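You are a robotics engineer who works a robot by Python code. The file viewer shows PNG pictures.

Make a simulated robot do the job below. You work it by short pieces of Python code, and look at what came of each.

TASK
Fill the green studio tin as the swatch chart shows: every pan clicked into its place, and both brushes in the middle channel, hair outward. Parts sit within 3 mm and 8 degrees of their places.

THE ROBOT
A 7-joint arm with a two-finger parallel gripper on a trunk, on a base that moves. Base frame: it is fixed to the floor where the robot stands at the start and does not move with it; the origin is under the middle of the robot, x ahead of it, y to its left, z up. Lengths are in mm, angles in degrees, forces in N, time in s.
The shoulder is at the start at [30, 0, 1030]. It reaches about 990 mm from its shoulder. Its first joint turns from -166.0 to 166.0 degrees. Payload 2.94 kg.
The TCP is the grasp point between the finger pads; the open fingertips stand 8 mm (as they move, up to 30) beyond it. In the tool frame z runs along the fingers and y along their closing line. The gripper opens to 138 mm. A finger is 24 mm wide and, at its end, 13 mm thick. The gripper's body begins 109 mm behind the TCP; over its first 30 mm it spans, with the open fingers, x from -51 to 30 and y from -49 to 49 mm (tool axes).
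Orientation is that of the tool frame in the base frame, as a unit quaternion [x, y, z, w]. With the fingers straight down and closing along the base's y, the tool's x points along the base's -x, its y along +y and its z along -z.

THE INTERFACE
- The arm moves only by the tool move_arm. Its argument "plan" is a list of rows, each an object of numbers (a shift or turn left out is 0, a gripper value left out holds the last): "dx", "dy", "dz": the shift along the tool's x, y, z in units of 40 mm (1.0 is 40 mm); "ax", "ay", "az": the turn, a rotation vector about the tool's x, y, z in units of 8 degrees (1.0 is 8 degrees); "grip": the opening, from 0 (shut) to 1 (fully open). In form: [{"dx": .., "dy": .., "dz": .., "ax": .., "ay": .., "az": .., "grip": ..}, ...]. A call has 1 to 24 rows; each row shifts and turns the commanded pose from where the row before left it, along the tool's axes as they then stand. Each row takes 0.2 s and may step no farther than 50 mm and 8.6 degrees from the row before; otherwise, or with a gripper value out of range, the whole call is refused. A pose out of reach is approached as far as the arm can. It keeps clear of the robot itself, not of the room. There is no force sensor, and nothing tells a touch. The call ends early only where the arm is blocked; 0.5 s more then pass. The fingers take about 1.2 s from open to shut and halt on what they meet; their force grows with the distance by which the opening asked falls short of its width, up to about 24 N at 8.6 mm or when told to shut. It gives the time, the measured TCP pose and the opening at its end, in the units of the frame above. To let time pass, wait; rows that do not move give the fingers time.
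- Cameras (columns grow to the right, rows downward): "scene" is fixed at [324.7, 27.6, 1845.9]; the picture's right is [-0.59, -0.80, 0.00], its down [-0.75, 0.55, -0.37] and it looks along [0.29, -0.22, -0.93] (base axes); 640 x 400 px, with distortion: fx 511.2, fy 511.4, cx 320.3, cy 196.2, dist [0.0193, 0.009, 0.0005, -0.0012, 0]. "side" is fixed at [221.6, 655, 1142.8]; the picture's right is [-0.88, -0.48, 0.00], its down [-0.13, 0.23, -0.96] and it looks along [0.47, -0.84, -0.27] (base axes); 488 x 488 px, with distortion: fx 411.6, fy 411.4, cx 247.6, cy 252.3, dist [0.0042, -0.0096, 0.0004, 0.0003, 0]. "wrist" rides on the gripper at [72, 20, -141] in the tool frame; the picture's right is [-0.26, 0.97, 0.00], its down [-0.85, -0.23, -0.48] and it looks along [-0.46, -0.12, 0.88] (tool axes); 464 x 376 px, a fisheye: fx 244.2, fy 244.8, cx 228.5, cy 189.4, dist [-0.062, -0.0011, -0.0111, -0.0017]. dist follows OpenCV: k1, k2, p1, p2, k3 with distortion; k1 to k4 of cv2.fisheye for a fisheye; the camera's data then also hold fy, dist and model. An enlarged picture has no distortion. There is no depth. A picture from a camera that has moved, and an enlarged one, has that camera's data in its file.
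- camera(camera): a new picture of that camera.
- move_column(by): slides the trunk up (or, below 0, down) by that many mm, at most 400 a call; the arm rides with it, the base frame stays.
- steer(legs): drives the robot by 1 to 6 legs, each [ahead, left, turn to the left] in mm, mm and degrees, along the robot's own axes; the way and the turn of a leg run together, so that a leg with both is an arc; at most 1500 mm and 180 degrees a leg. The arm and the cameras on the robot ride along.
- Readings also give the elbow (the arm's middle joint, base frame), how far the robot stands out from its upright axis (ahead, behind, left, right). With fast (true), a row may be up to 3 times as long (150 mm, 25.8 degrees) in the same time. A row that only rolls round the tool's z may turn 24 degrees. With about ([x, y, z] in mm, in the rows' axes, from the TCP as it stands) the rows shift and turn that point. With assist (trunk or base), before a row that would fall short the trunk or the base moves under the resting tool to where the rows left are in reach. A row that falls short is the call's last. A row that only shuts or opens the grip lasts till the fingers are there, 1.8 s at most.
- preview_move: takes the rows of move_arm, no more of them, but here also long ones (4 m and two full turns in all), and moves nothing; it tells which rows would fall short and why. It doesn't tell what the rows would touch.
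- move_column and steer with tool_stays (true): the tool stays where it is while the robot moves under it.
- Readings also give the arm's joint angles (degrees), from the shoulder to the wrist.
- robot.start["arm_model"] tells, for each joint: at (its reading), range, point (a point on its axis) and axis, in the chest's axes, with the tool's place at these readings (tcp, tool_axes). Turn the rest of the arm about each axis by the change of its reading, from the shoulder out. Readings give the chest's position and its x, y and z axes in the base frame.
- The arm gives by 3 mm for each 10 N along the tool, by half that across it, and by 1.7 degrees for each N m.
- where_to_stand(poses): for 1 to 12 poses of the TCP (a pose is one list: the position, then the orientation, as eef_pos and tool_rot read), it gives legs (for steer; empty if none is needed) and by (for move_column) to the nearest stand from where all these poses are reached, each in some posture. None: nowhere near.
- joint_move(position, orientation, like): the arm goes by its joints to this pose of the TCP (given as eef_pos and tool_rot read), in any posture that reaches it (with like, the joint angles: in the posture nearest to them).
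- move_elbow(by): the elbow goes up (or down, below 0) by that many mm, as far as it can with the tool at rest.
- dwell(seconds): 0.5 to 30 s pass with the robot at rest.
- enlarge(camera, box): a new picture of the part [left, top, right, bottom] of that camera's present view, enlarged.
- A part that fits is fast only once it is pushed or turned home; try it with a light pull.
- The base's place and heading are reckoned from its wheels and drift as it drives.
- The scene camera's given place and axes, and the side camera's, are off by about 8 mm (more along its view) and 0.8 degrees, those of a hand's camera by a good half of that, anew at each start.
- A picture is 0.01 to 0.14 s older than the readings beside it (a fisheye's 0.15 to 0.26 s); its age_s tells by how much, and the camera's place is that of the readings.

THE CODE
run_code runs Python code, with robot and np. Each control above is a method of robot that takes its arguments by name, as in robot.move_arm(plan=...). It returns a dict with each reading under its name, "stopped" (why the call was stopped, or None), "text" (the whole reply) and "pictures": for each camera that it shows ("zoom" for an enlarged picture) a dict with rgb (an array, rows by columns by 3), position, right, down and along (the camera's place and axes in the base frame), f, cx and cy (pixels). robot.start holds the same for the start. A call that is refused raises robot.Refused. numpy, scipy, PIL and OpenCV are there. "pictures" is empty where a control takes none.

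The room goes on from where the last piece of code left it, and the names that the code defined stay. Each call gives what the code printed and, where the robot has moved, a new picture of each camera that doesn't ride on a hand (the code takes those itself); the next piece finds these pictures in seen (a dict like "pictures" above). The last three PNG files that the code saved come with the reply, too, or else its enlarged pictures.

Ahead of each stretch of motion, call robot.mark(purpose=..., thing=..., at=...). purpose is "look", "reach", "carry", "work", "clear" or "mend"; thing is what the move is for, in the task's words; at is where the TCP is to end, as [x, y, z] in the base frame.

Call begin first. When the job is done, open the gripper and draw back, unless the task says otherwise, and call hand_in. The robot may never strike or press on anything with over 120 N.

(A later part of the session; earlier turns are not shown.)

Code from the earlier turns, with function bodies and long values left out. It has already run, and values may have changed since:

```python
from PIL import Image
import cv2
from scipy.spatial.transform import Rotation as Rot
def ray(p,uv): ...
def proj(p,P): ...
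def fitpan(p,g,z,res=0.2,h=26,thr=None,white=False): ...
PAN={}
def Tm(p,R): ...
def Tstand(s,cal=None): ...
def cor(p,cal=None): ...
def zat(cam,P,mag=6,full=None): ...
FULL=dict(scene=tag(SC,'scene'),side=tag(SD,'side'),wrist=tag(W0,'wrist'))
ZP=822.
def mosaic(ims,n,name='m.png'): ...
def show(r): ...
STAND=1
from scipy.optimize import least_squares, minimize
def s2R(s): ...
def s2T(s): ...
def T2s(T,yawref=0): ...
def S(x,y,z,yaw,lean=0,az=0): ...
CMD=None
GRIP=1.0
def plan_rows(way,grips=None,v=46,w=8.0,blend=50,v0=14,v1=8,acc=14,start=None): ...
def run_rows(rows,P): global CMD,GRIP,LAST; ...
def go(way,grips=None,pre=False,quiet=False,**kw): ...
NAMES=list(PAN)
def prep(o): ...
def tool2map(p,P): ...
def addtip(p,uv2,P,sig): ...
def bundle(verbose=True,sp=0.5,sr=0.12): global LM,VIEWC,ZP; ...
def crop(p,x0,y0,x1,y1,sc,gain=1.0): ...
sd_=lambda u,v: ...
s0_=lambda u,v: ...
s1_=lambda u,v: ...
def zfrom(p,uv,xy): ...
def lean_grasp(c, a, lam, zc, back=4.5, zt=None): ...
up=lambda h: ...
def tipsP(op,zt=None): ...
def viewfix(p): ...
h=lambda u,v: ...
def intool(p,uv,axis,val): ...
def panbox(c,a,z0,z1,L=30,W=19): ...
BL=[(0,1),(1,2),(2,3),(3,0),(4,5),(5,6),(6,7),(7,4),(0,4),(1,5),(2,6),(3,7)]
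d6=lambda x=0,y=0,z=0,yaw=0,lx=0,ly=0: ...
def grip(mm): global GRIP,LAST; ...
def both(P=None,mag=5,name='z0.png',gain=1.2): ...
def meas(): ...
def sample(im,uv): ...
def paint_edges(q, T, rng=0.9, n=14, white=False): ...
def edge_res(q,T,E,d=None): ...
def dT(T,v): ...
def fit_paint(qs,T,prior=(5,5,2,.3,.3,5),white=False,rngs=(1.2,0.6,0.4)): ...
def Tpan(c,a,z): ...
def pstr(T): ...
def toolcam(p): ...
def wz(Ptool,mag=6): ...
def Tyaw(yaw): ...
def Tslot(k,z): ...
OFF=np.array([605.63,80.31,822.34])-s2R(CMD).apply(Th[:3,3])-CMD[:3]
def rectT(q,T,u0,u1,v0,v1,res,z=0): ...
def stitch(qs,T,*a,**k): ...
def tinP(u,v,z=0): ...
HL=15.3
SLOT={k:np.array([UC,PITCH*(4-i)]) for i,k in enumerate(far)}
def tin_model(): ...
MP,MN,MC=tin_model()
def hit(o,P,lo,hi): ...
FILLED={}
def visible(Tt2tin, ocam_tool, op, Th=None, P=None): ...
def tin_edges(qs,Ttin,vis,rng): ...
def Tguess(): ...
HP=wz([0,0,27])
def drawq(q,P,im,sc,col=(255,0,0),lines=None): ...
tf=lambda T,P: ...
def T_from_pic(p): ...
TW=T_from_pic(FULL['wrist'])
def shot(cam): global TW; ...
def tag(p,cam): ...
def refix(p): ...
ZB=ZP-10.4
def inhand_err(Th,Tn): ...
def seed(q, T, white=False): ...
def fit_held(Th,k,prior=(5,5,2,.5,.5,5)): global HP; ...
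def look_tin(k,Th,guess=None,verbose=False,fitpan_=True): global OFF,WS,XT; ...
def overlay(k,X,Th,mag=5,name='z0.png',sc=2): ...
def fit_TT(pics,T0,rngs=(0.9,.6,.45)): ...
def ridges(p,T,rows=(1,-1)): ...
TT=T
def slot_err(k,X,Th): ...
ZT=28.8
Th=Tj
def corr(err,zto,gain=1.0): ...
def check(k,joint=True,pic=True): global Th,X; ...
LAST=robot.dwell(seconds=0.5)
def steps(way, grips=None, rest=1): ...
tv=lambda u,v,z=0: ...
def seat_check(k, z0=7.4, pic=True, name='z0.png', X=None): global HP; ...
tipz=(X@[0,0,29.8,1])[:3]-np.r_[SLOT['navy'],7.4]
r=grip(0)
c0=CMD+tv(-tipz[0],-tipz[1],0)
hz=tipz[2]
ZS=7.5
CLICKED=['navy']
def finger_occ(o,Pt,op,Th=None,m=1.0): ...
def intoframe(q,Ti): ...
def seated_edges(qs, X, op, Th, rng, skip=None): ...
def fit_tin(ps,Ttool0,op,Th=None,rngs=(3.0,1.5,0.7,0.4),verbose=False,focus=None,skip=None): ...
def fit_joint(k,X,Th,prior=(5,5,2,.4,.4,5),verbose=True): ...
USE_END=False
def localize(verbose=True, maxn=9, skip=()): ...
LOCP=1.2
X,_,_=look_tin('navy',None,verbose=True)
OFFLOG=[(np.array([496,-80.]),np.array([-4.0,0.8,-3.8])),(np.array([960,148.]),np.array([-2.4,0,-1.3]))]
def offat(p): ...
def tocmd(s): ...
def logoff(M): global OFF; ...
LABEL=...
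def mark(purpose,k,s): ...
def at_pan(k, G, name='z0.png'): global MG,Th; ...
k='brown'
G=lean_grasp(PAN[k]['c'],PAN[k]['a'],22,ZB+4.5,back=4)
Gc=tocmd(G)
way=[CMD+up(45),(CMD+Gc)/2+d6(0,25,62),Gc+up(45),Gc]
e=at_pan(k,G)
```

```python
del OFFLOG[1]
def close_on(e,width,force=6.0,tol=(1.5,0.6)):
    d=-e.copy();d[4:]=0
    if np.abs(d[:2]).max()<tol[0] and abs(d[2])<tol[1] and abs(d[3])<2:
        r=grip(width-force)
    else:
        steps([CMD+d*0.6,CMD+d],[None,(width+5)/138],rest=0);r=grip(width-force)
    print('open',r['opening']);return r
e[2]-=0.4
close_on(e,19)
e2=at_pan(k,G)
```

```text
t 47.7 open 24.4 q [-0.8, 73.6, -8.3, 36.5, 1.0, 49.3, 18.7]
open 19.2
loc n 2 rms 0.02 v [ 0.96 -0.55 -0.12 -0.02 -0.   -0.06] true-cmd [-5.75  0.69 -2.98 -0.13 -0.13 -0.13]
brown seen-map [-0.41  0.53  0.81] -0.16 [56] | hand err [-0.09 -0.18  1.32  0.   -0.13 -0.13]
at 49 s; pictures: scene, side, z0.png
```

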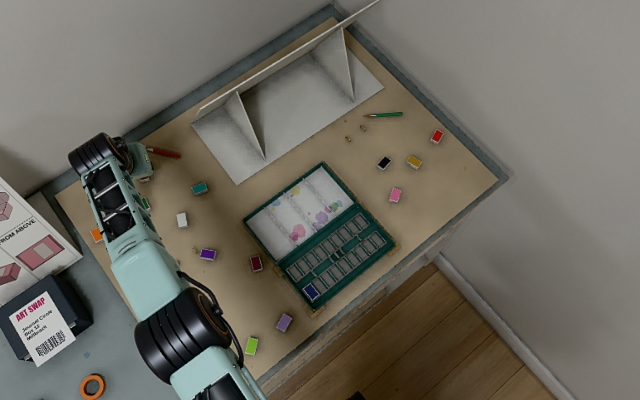

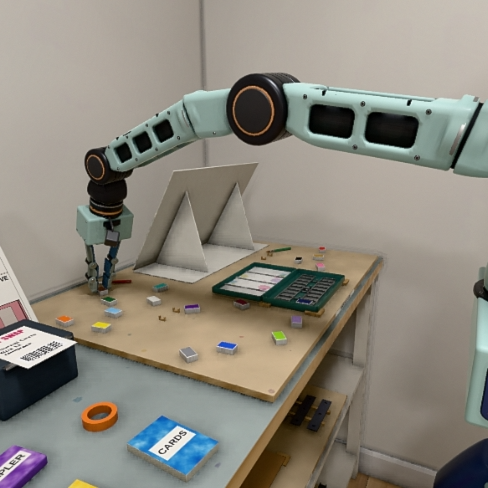

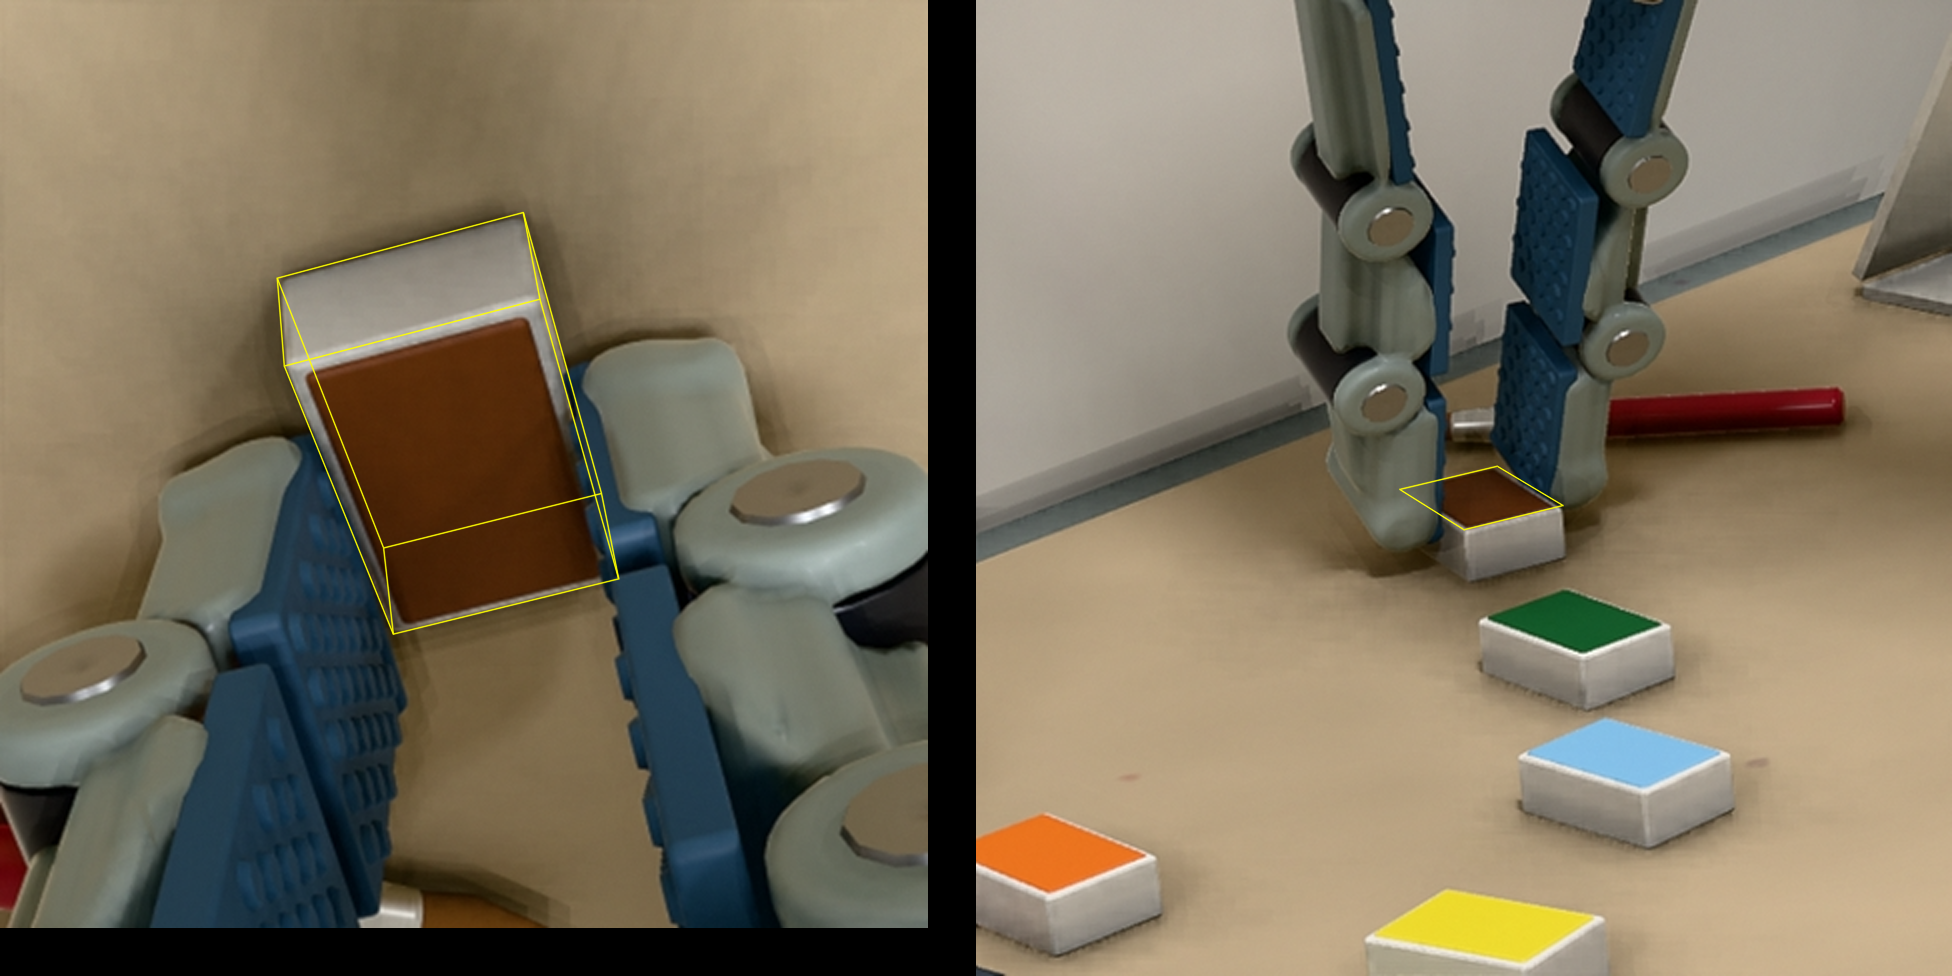

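```python
def slot_pose(k,Th,hb,yawref):
    best=None
    for fl in(0,180):
        T=TT@Tm(np.r_[SLOT[k],10.4+hb],Rot.from_euler('z',fl,degrees=True))@np.linalg.inv(Th);s=T2s(T,yawref)
        if best is None or abs(s[3]-yawref)<abs(best[0][3]-yawref):best=(s,fl)
    return best[0],Th@Tm([0,0,0],Rot.from_euler('z',best[1],degrees=True))
def carry(k,yawref,via=None,hb=3.2,lift=42,vertical=False):
    global Th
    PAN[k]['gone']=True
    G,Th=slot_pose(k,Th,hb,yawref)
    if vertical:
        p=tf(s2T(G),[Th[:3,3]])[0];G[4:]=0;G[:3]=p-s2R(G).apply(Th[:3,3])
    Gc=tocmd(G);mark('carry',k,G+up(-hb-2))
    way=[CMD+up(lift)]+([via] if via is not None else [])+[Gc+up(30),Gc]
    rows,P=plan_rows(way,blend=[30]+([120] if via is not None else [])+[24],v1=4,acc=10)
    rows.append(dict(grip=GRIP));P=np.vstack([P,P[-1]])
    r=run_rows(rows,P);print('t',r['clock'],'q',r['joint angles'],'open',r['opening'])
    e=check(k);logoff(TT@X);return e
via=S(720,-20,905,-8,22,-8)
err=carry('brown',2,via)
```

```text
t 52.3 q [77.5, 36.9, 30.9, 118.9, 1.6, 14.9, -57.4] open 19.2
brown hand [ 6.23  0.2  25.71] ([56], [0.009]) | bottom [-0.03  0.17  3.69] ang [-0.19  0.38 -0.19] | tin n 424 193 0.038 | off [-4.14  1.19 -2.9  -0.2  -0.19 -0.34]
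  joint d [-0.38 -0.08  1.01 -0.06 -0.13 -0.02  0.04] side n 4 0.42
  ERR [ 0.73  0.07  2.89 -0.2   0.24 -0.25] hand [ 5.85  0.12 26.72]
at 52 s; pictures: scene, side, z0.png
```

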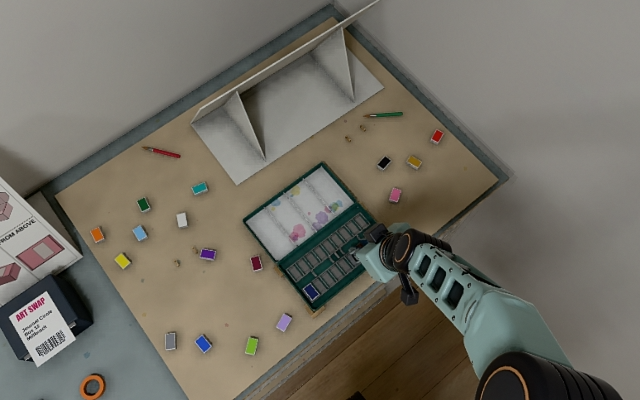

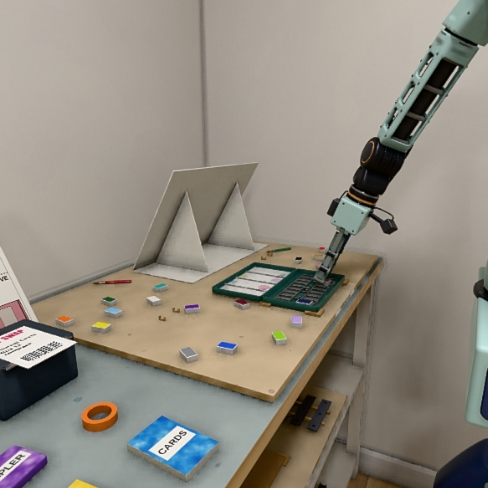

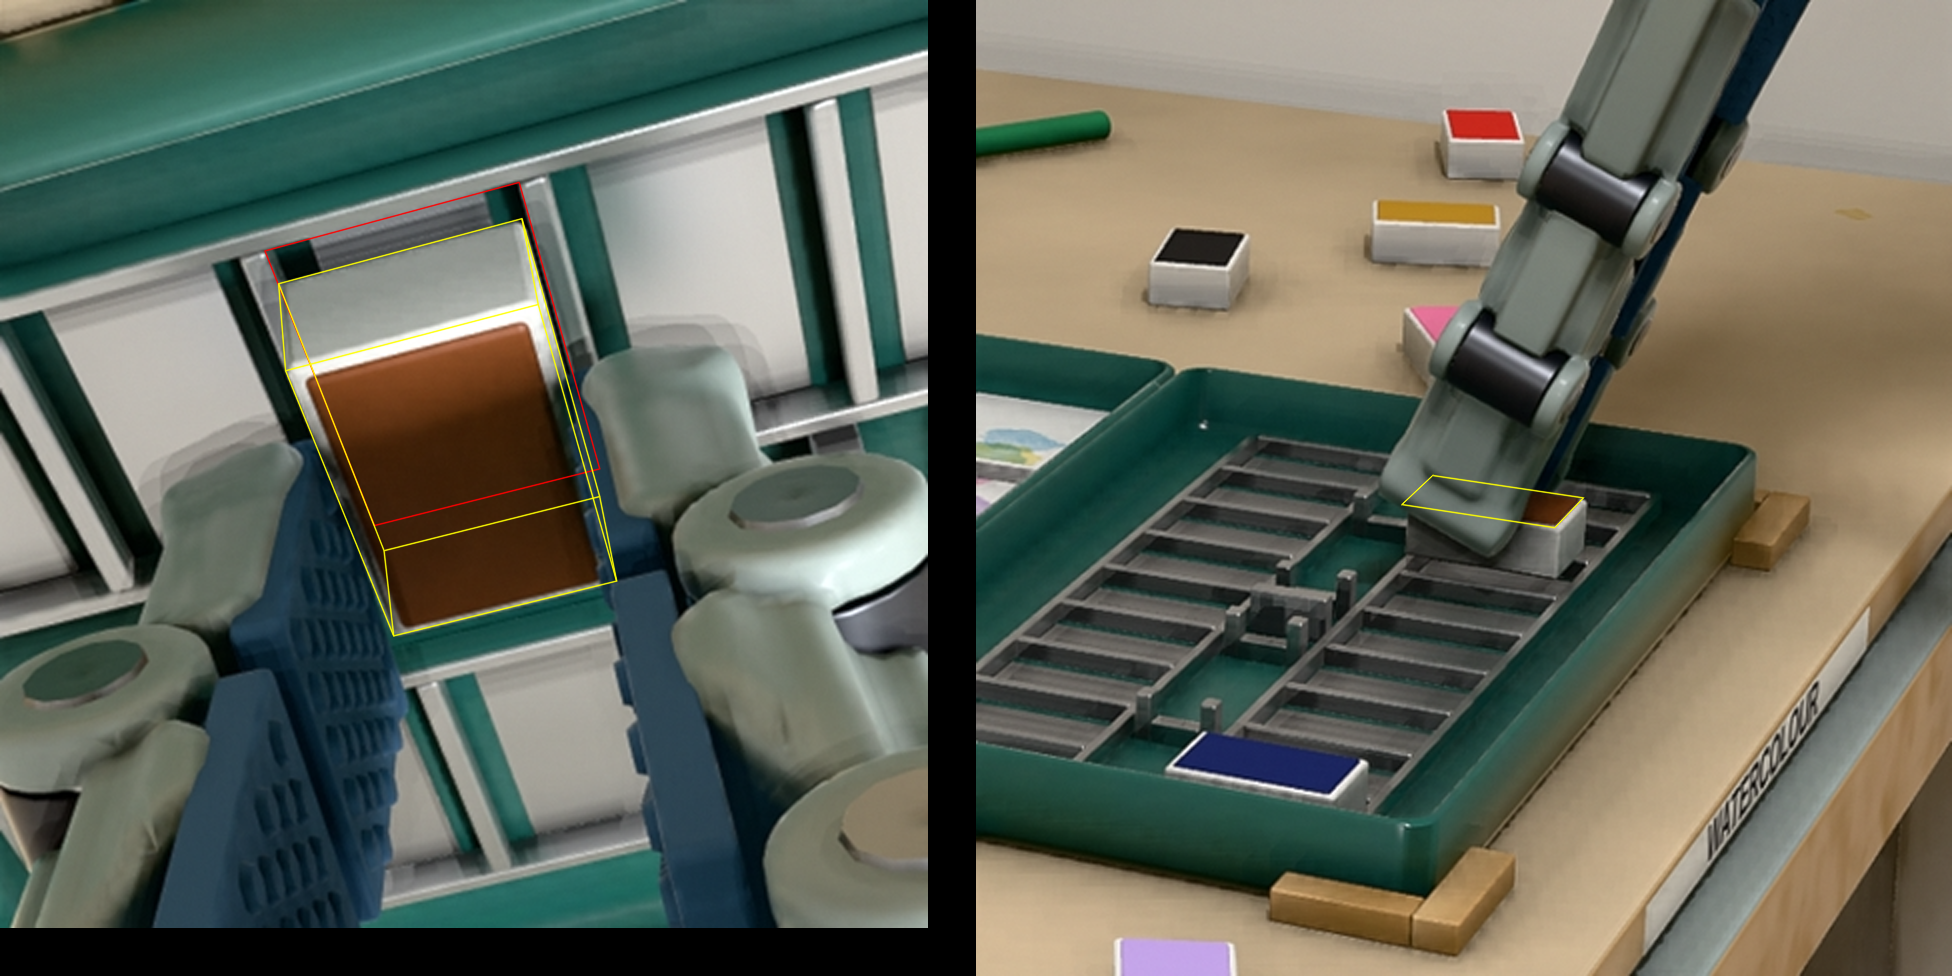

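```python
def side_res(T,rng=1.5,occX=None):
    B=zat('side',T[:3,3]);q=cor(B);E=paint_edges(q,T,rng,n=24);ol=tf(np.linalg.inv(T),[q['position']])[0]
    if occX is not None:
        Mi=np.linalg.inv(TT@occX);occ=finger_occ(tf(Mi,[q['position']])[0],tf(Mi@T,[e[0] for e in E]),LAST['opening'],None,1.0);E=[e for e,oc in zip(E,occ) if not oc]
    r=edge_res(q,T,E);N=np.array([T[:3,:3]@e[1] for e in E])@TT[:3,:3]
    return {n:(int(m.sum()),float(np.median(r[m]).round(2)),float(r[m].std().round(2))) for n,m in(('+u',N[:,0]>.5),('-u',N[:,0]<-.5),('+v',N[:,1]>.5),('-v',N[:,1]<-.5)) if m.any()}
print('navy',side_res(Tslot('navy',ZS)))
Tw,_=fit_held(Th,'brown')
print('brown joint',side_res(TT@X@Th,occX=X));print('brown wrist',side_res(TT@X@Tw,occX=X))
B=zat('side',(TT@X@Th)[:3,3]);im=cv2.resize(B['rgb'],None,fx=6,fy=6,interpolation=cv2.INTER_CUBIC);im=np.clip(im*1.4,0,255).astype(np.uint8)
drawq(cor(B),tf(TT@X@Tw,panbox([0,0],0,-10.4,-.4)),im,6,(255,255,0),BL)
drawq(cor(B),tf(Tslot('navy',ZS),panbox([0,0],0,-10.4,-.4)),im,6,(255,255,0),BL[:4])
drawq(cor(B),tf(TT,MP[MP[:,0]<0]),im,6)
Image.fromarray(im[1300:2500,500:2000]).save('z0.png');print(LAST['elbow'])
```

```text
navy {'+u': (24, -1.0, 0.03), '-u': (24, 0.47, 0.03), '+v': (24, -0.05, 0.14), '-v': (2, -0.5, 0.31)}
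brown joint {'-u': (24, 1.02, 0.05), '+v': (3, 0.12, 0.22), '-v': (1, -0.34, 0.0)}
brown wrist {'-u': (24, 0.93, 0.19)}
[199.7, -113.8, 1391.7]
at 52 s; pictures: z0.png
```

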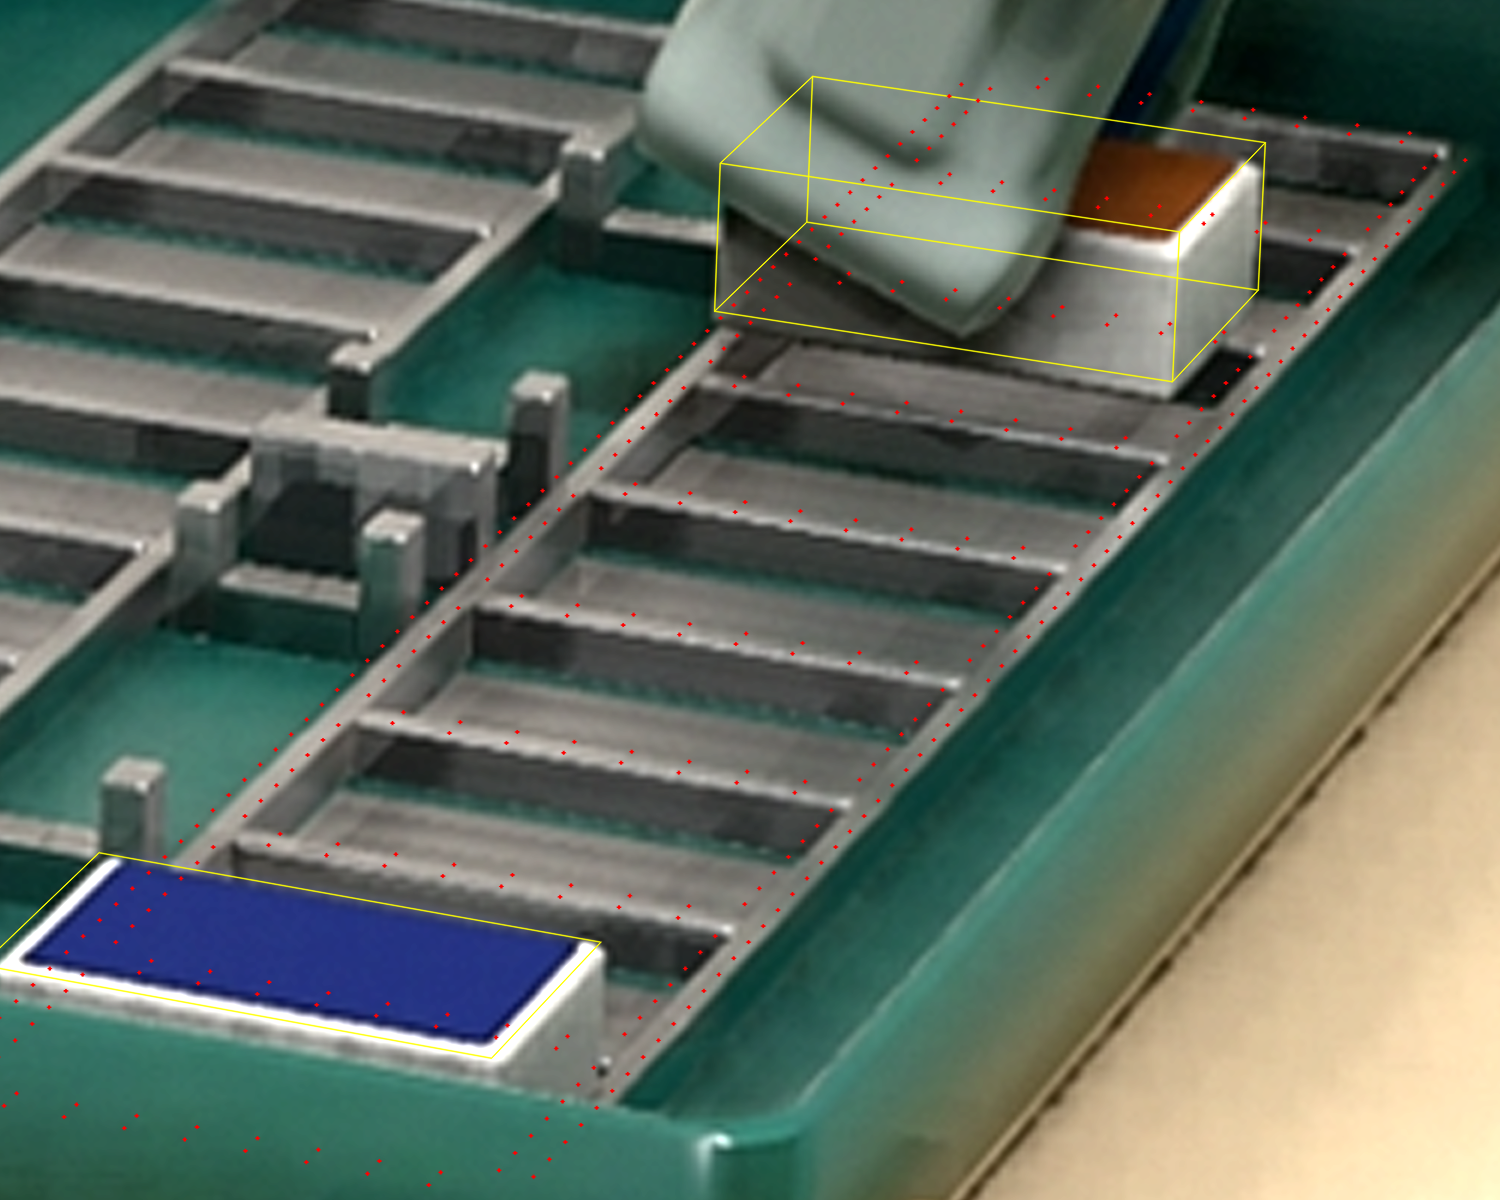

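```python
def enter(k,err,zto=-1.8):
    e=err.copy()
    if abs(e[3])<0.5:e[3]=0
    steps([corr(e,max(1.2,err[2]-1.2)),corr(e,0.3),corr(e,zto)],rest=2)
    return check(k)
err[0]=0.6
err=enter('brown',err)
```

```text
t 53.4 open 19.2 q [77.4, 37.7, 30.7, 119.0, 1.4, 14.1, -57.6]
brown hand [ 6.32  0.3  25.2 ] ([56], [0.009]) | bottom [-0.93  0.42 -1.56] ang [-0.16  0.27 -0.3 ] | tin n 394 177 0.041 | off [-4.2   1.48 -3.89 -0.15 -0.14 -0.44]
  joint d [-0.48 -0.1   1.28 -0.06 -0.17 -0.02  0.06] side n 3 0.17
  ERR [ 0.03  0.3  -2.55 -0.18  0.1  -0.36] hand [ 5.84  0.2  26.47]
at 53 s; pictures: scene, side, z0.png
```

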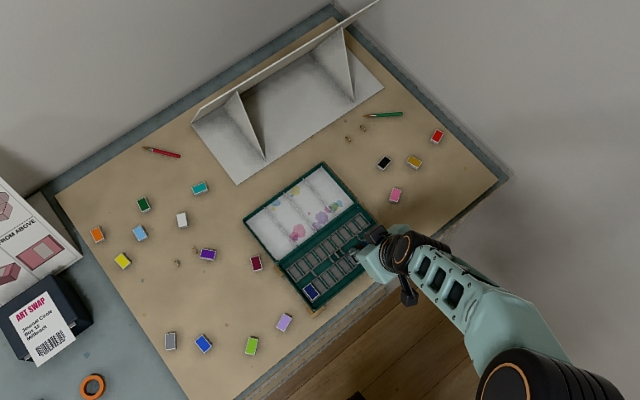

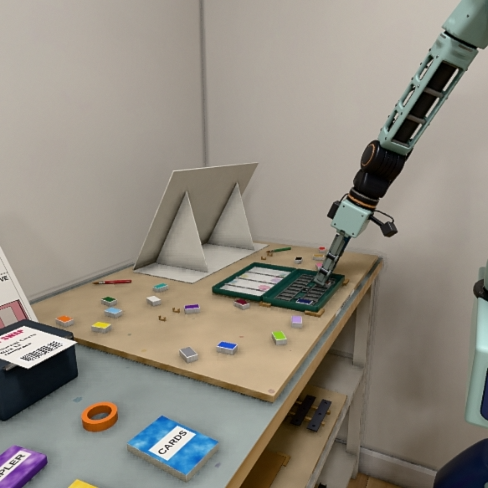

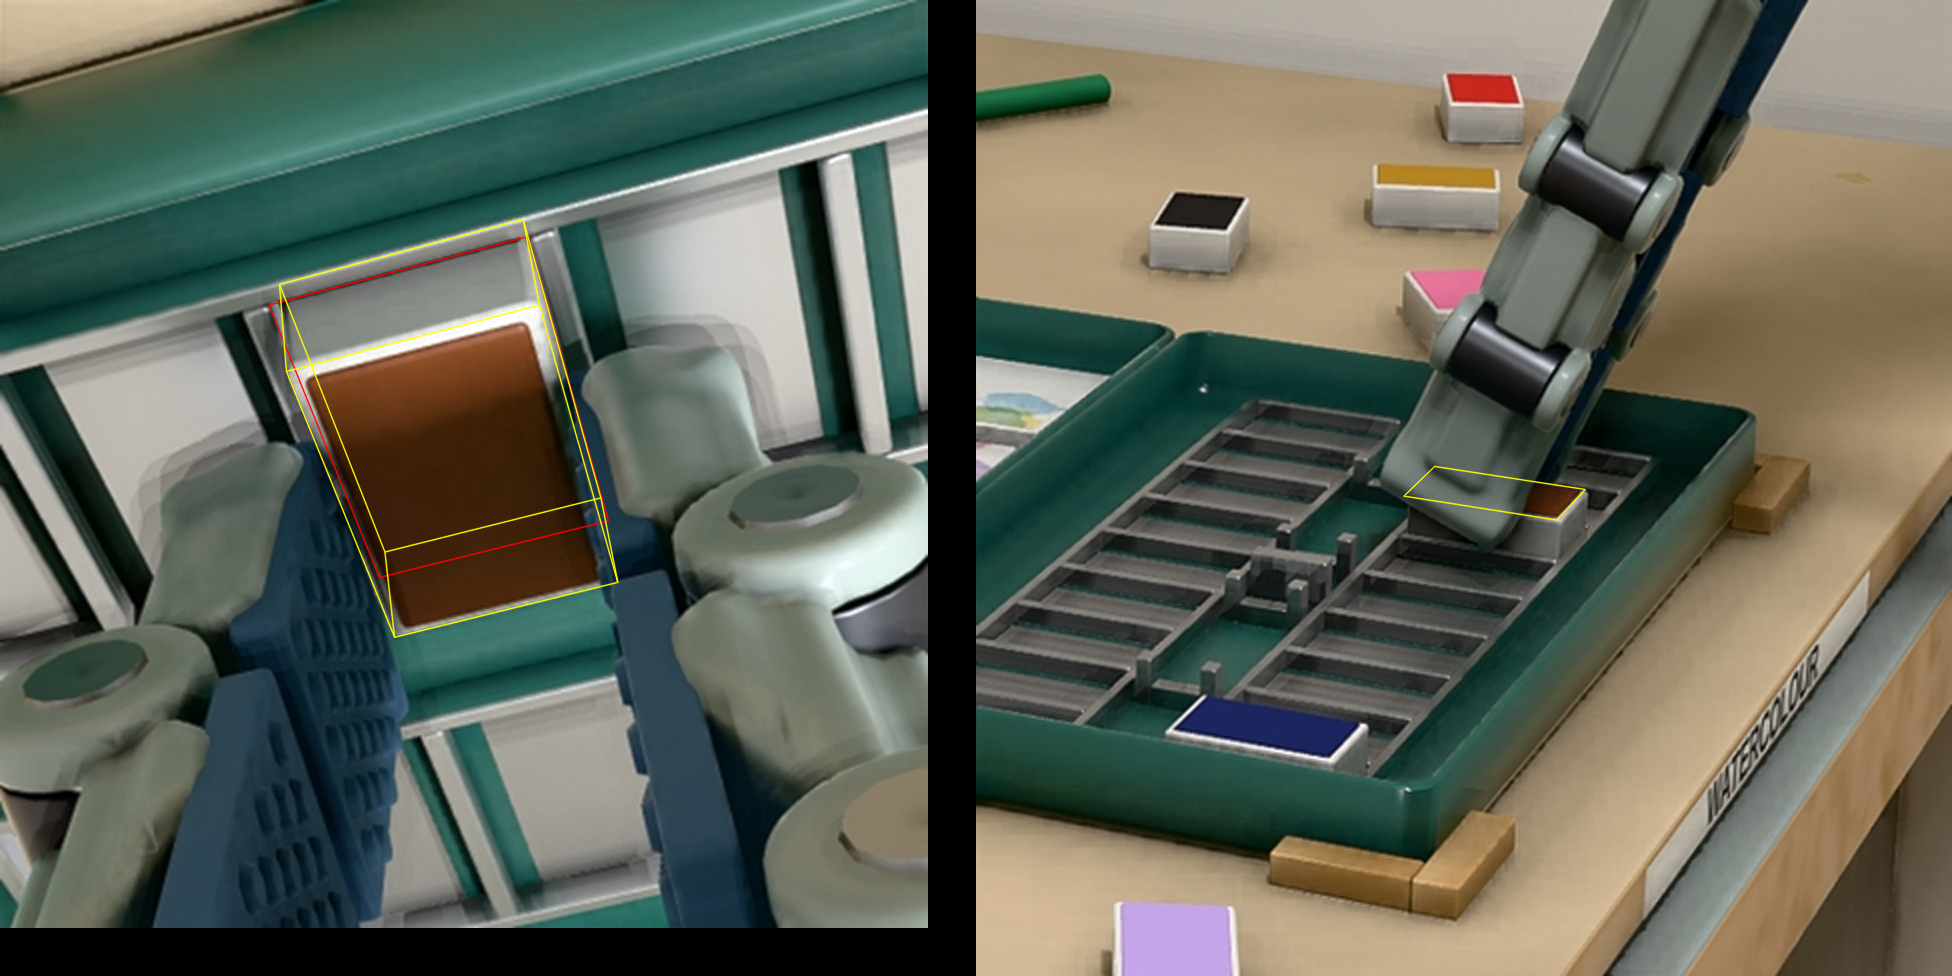

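```python
def push_release(k,err,openw,over=5.5,lift=9):
    mark('work',k,CMD+d6(*OFF)+up(-2.9-err[2]))
    c=CMD+up(-2.9-err[2])
    steps([c+up(-over/2),c+up(-over),c+up(-over),c+up(-1.2)],rest=0)
    mark('clear',k,c+d6(*OFF)+up(lift))
    grip(openw)
    steps([c+up(lift/2),c+up(lift)],rest=2)
    return seat_check(k)
e=push_release('brown',err,27)
```

```text
t 54.4 open 19.2 q [77.6, 37.8, 30.8, 118.9, 1.4, 14.1, -57.7]
t 55.9 open 27.5 q [78.3, 36.4, 31.5, 119.0, 1.7, 15.4, -57.6]
brown SEAT wrist [-0.87  0.11 -2.51 -0.21  1.07 -0.09] [56] joint [-0.43  0.01 -2.92 -0.43  0.58 -0.38] | off [-4.76  1.01 -3.64 -0.19 -0.06 -0.26]
at 56 s; pictures: scene, side, z0.png
```

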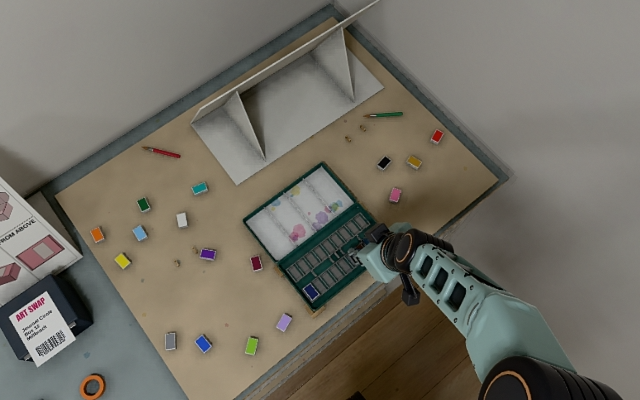

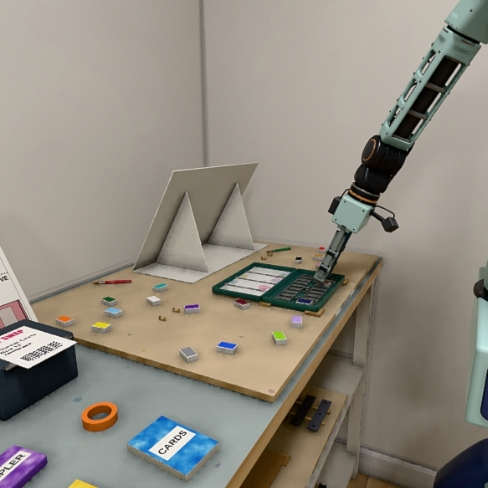

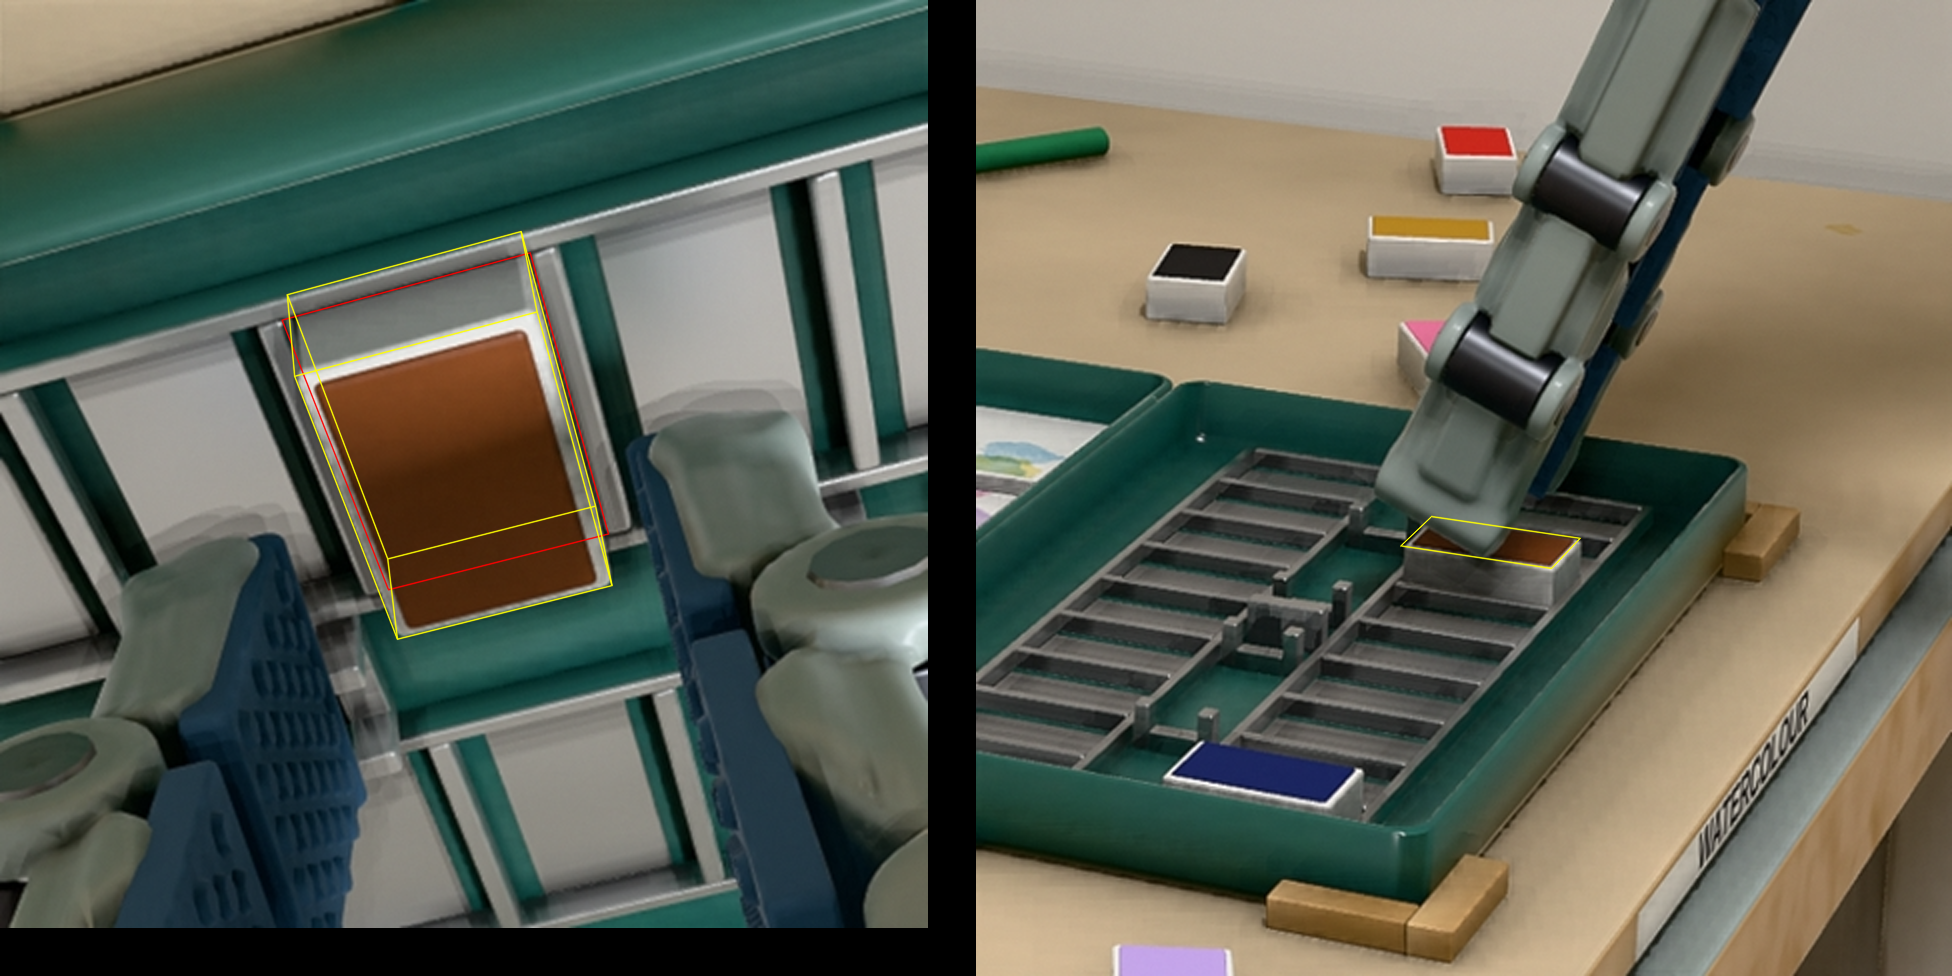

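```python
def flat_fit(k,q,Tf):
    # Tf: tin pose in the frame of q
    T0=Tf@Tm(np.r_[SLOT[k],ZS],np.eye(3))
    T,i=fit_paint([q],T0,prior=(3,3,.001,.001,.001,3),rngs=(.9,.5,.4),white=(k=='white'))
    d=np.linalg.inv(T0)@T;return np.r_[d[:2,3],pstr(d)[3]],i['n'][0],i['med'][0]
def centre_w(k,X):
    Xi=np.linalg.inv(X);return flat_fit(k,toolcam(wz(tf(Xi,[np.r_[SLOT[k],ZS]])[0])),Xi)
def centre_s(k):return flat_fit(k,cor(zat('scene',tinP(*SLOT[k],ZS))),TT)
for k in('navy','brown'):print(k,'wrist',centre_w(k,XT),'scene',centre_s(k))
zat('scene',tinP(*SLOT['brown'],ZS))
```

```text
navy wrist (array([-0.05,  0.16, -0.2 ]), 56, 0.138) scene (array([-0.72,  0.59, -0.04]), 56, 0.026)
brown wrist (array([-0.18,  0.07, -0.07]), 56, 0.049) scene (array([-0.97,  0.61, -0.46]), 21, 0.049)
at 56 s; pictures: 680_zoom.png, 681_zoom.png, 682_zoom.png
```

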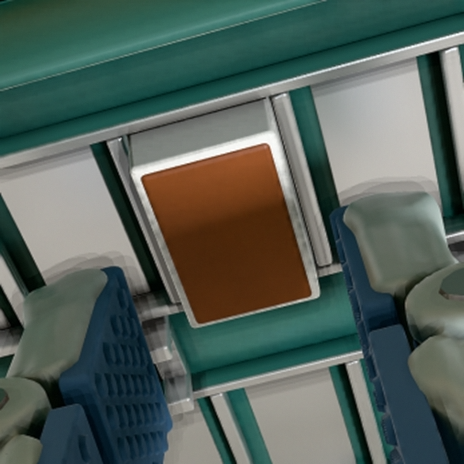

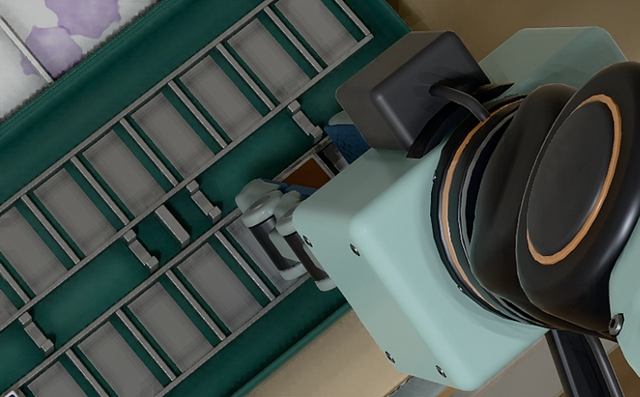

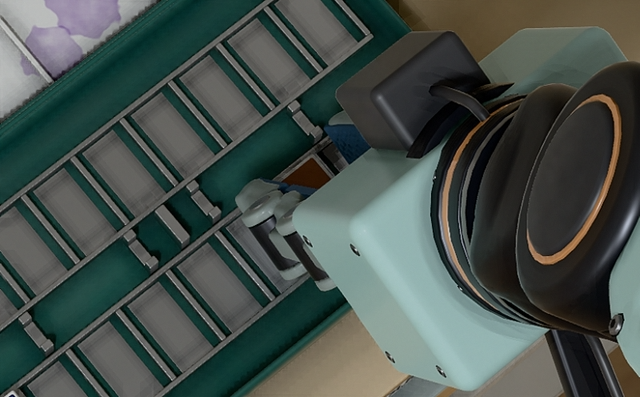

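```python
def update_TT(verbose=True):
    global TT
    qs=[cor(zat('scene',tinP(0,v))) for v in(55,-55)];T=TT.copy()
    for rng in(1.3,.7):
        Es=[]
        for q in qs:
            ot=tf(np.linalg.inv(T),[q['position']])[0];occ=np.zeros(len(MP),bool)
            for kk in FILLED:
                u,v=SLOT[kk];occ|=hit(ot,MP,[u-15.9,v-10.4,0.01],[u+15.9,v+10.4,8.3])
            for vv in(-60,-14,0,14,60):occ|=hit(ot,MP,[-8,vv-2.6,0.01],[8,vv+2.6,6.2])
            ii,D=tin_edges([q],T,~occ,rng);Es.append((ii.astype(int),D.reshape(-1,3)))
        def res(v):
            Ti=np.linalg.inv(dT(T,np.r_[v[:2],0,0,0,v[2]]));out=[]
            for q,(ii,D) in zip(qs,Es):
                ot=tf(Ti,[q['position']])[0];d=D@Ti[:3,:3].T;Q=ot+d*(-ot[2]/d[:,2])[:,None];out.append(((Q-MP[ii])*MN[ii]).sum(1)-EB[MC[ii]])
            return np.r_[np.concatenate(out)/.1,v/np.r_[1,1,.5]]
        s=least_squares(res,np.zeros(3),loss='cauchy',f_scale=1.5);v=s.x;T=dT(T,np.r_[v[:2],0,0,0,v[2]])
    n=sum(len(e[0]) for e in Es);nv=sum(int((MC[e[0]]>3).sum()) for e in Es);d=np.linalg.inv(TT)@T
    if verbose:print('tin moved',d[:2,3],pstr(d)[3].round(2),'n',n,nv)
    if n>120:TT=T
EB=np.array([0.085,-0.07,-0.19,-0.035,0.06,0.05]);EB-=np.array([0,0,0,0,0,0])
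def centres(ks=None):
    for k in (ks or FILLED):
        e,n,m=centre_s(k);print('  ',k,e,n,m)
_ov=overlay
def overlay(k,X,Th,mag=6,name='z0.png',sc=1.3):
    p=wz(Th[:3,3] if Th is not None else [0,0,ZT],mag);im=cv2.resize(p['rgb'],None,fx=sc,fy=sc,interpolation=cv2.INTER_CUBIC);q=toolcam(p);Xi=np.linalg.inv(X)
    if k in SLOT:drawq(q,tf(Xi,panbox(SLOT[k],0,0,0,2*HL,20)),im,sc,(255,0,0),BL[:4])
    if Th is not None:drawq(q,tf(Th,panbox([0,0],0,-10.4,-.4)),im,sc,(255,255,0),BL)
    B=zat('side',tf(TT@X,[[0,0,ZT-3]])[0]);s2=3;im2=np.clip(cv2.resize(B['rgb'],None,fx=s2,fy=s2,interpolation=cv2.INTER_CUBIC)*1.25,0,255).astype(np.uint8)
    if Th is not None:drawq(cor(B),tf(TT@X@Th,panbox([0,0],0,-10.4,-.4)),im2,s2,(255,255,0),[(0,1),(1,2),(2,3),(3,0),(4,5),(5,6),(6,7),(7,4)])
    c=(proj(cor(B),tf(TT@X,[[0,0,ZT-3]]))[0]*s2).astype(int);x0=int(np.clip(c[0]-300,0,im2.shape[1]-600));y0=int(np.clip(c[1]-330,0,im2.shape[0]-600))
    mosaic([im,im2[y0:y0+600,x0:x0+600]],2,name)
def reach(k,G,openw,via=None,lift=38,blend=None):
    Gc=tocmd(G);mark('reach',k,G)
    way=[CMD+up(lift)]+([via] if via is not None else [])+[Gc+up(42),Gc]
    gr=[None]+([None] if via is not None else [])+[openw/138,None]
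    if via is not None:gr[1]=openw/138
    rows,P=plan_rows(way,gr,blend=[30]+([150] if via is not None else [])+[32],v1=5,acc=10)
    rows.append(dict(grip=openw/138));P=np.vstack([P,P[-1]])
    pv=robot.preview_move(plan=rows[:24])['text']
    if 'every row' not in pv:print(pv);raise RuntimeError('reach')
    r=run_rows(rows,P);print('t',r['clock'],'q',r['joint angles'],'open',r['opening'])
    return at_pan(k,G)
k='green';G=lean_grasp(PAN[k]['c'],PAN[k]['a'],10,ZB+4.8,back=9.5)
e=reach(k,G,32,via=S(690,-10,915,-3,15,-3))
update_TT();centres()
```

```text
t 59.6 q [3.2, 68.4, 5.5, 44.0, -7.4, 58.0, 8.8] open 31.2
loc n 3 rms 0.04 v [-0.41 -1.01  0.08 -0.01  0.01  0.01] true-cmd [-4.31  0.65 -1.57  0.02 -0.17 -0.16]
green seen-map [-0.05  0.07  0.38] -0.13 [56] | hand err [ 1.38 -0.07  1.85  0.16 -0.17 -0.16]
tin moved [-0.53  0.52] 0.03 n 926 378
   navy [-0.12  0.15 -0.08] 56 0.027
   brown [-0.52  0.13 -0.1 ] 56 0.031
at 60 s; pictures: scene, side, z0.png
```

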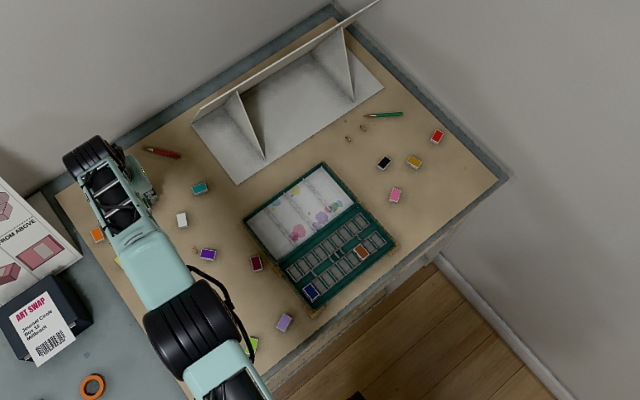

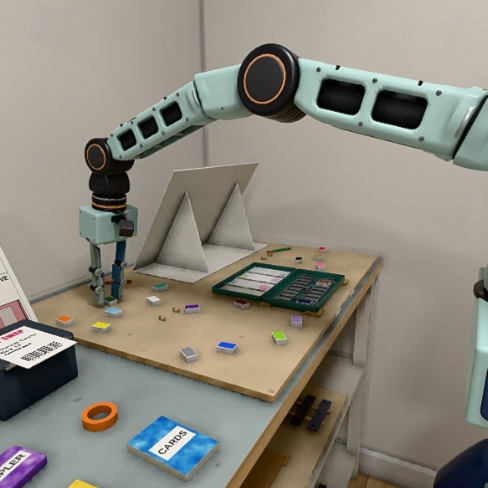

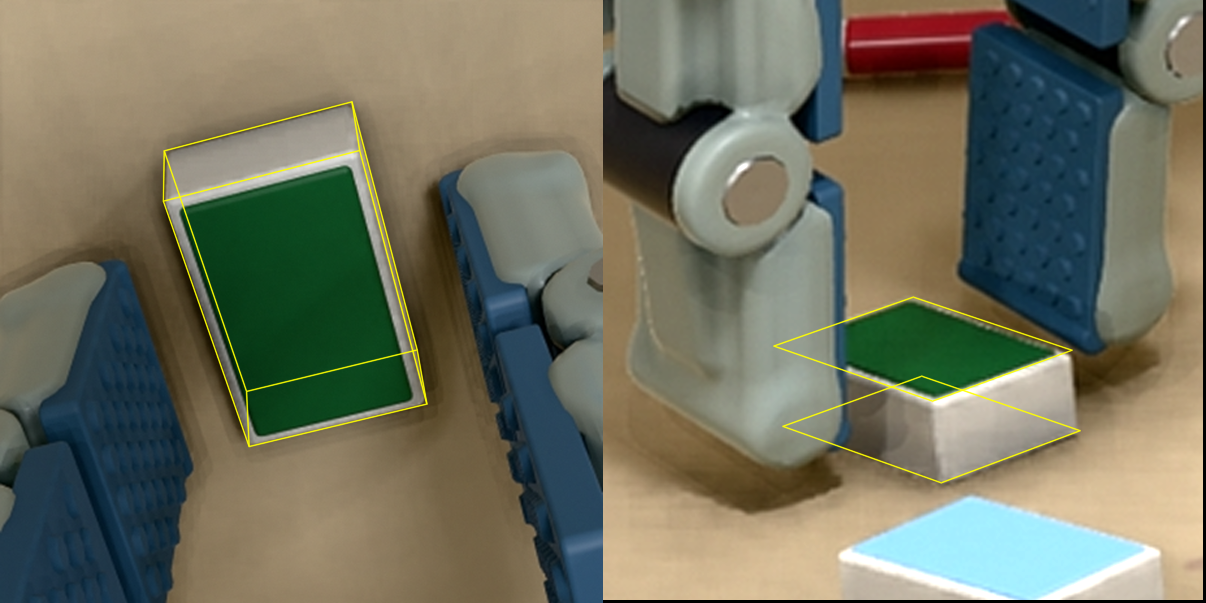

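```python
close_on(e,19)
e2=at_pan(k,G,name='z1.png')
err=carry('green',2,S(700,-20,900,-2,10,-2))
```

```text
t 60.3 open 24.7 q [3.1, 68.4, 5.5, 44.6, -7.4, 57.4, 9.0]
open 19.2
loc n 3 rms 0.03 v [-0.16 -0.51  0.33 -0.03  0.    0.03] true-cmd [-3.74  0.95 -2.11  0.19 -0.02 -0.17]
green seen-map [0.09 0.52 0.28] -0.14 [56] | hand err [ 0.43 -0.16 -0.54  0.17 -0.02 -0.17]
t 64.7 q [55.1, 32.0, 15.2, 117.9, -1.8, 23.4, -43.2] open 19.2
green hand [ 2.03  0.17 24.01] ([56], [0.009]) | bottom [-2.05  0.01  3.75] ang [-0.06  0.55 -0.26] | tin n 285 115 0.036 | off [-5.86  1.13 -2.49 -0.01 -0.36 -0.02]
  joint d [-0.01  0.02  0.03 -0.03  0.03 -0.09  0.01] side n 1 0.0
  ERR [-2.04  0.03  3.73 -0.15  0.58 -0.28] hand [ 2.02  0.19 24.04]
at 65 s; pictures: scene, side, z1.png, z0.png
```

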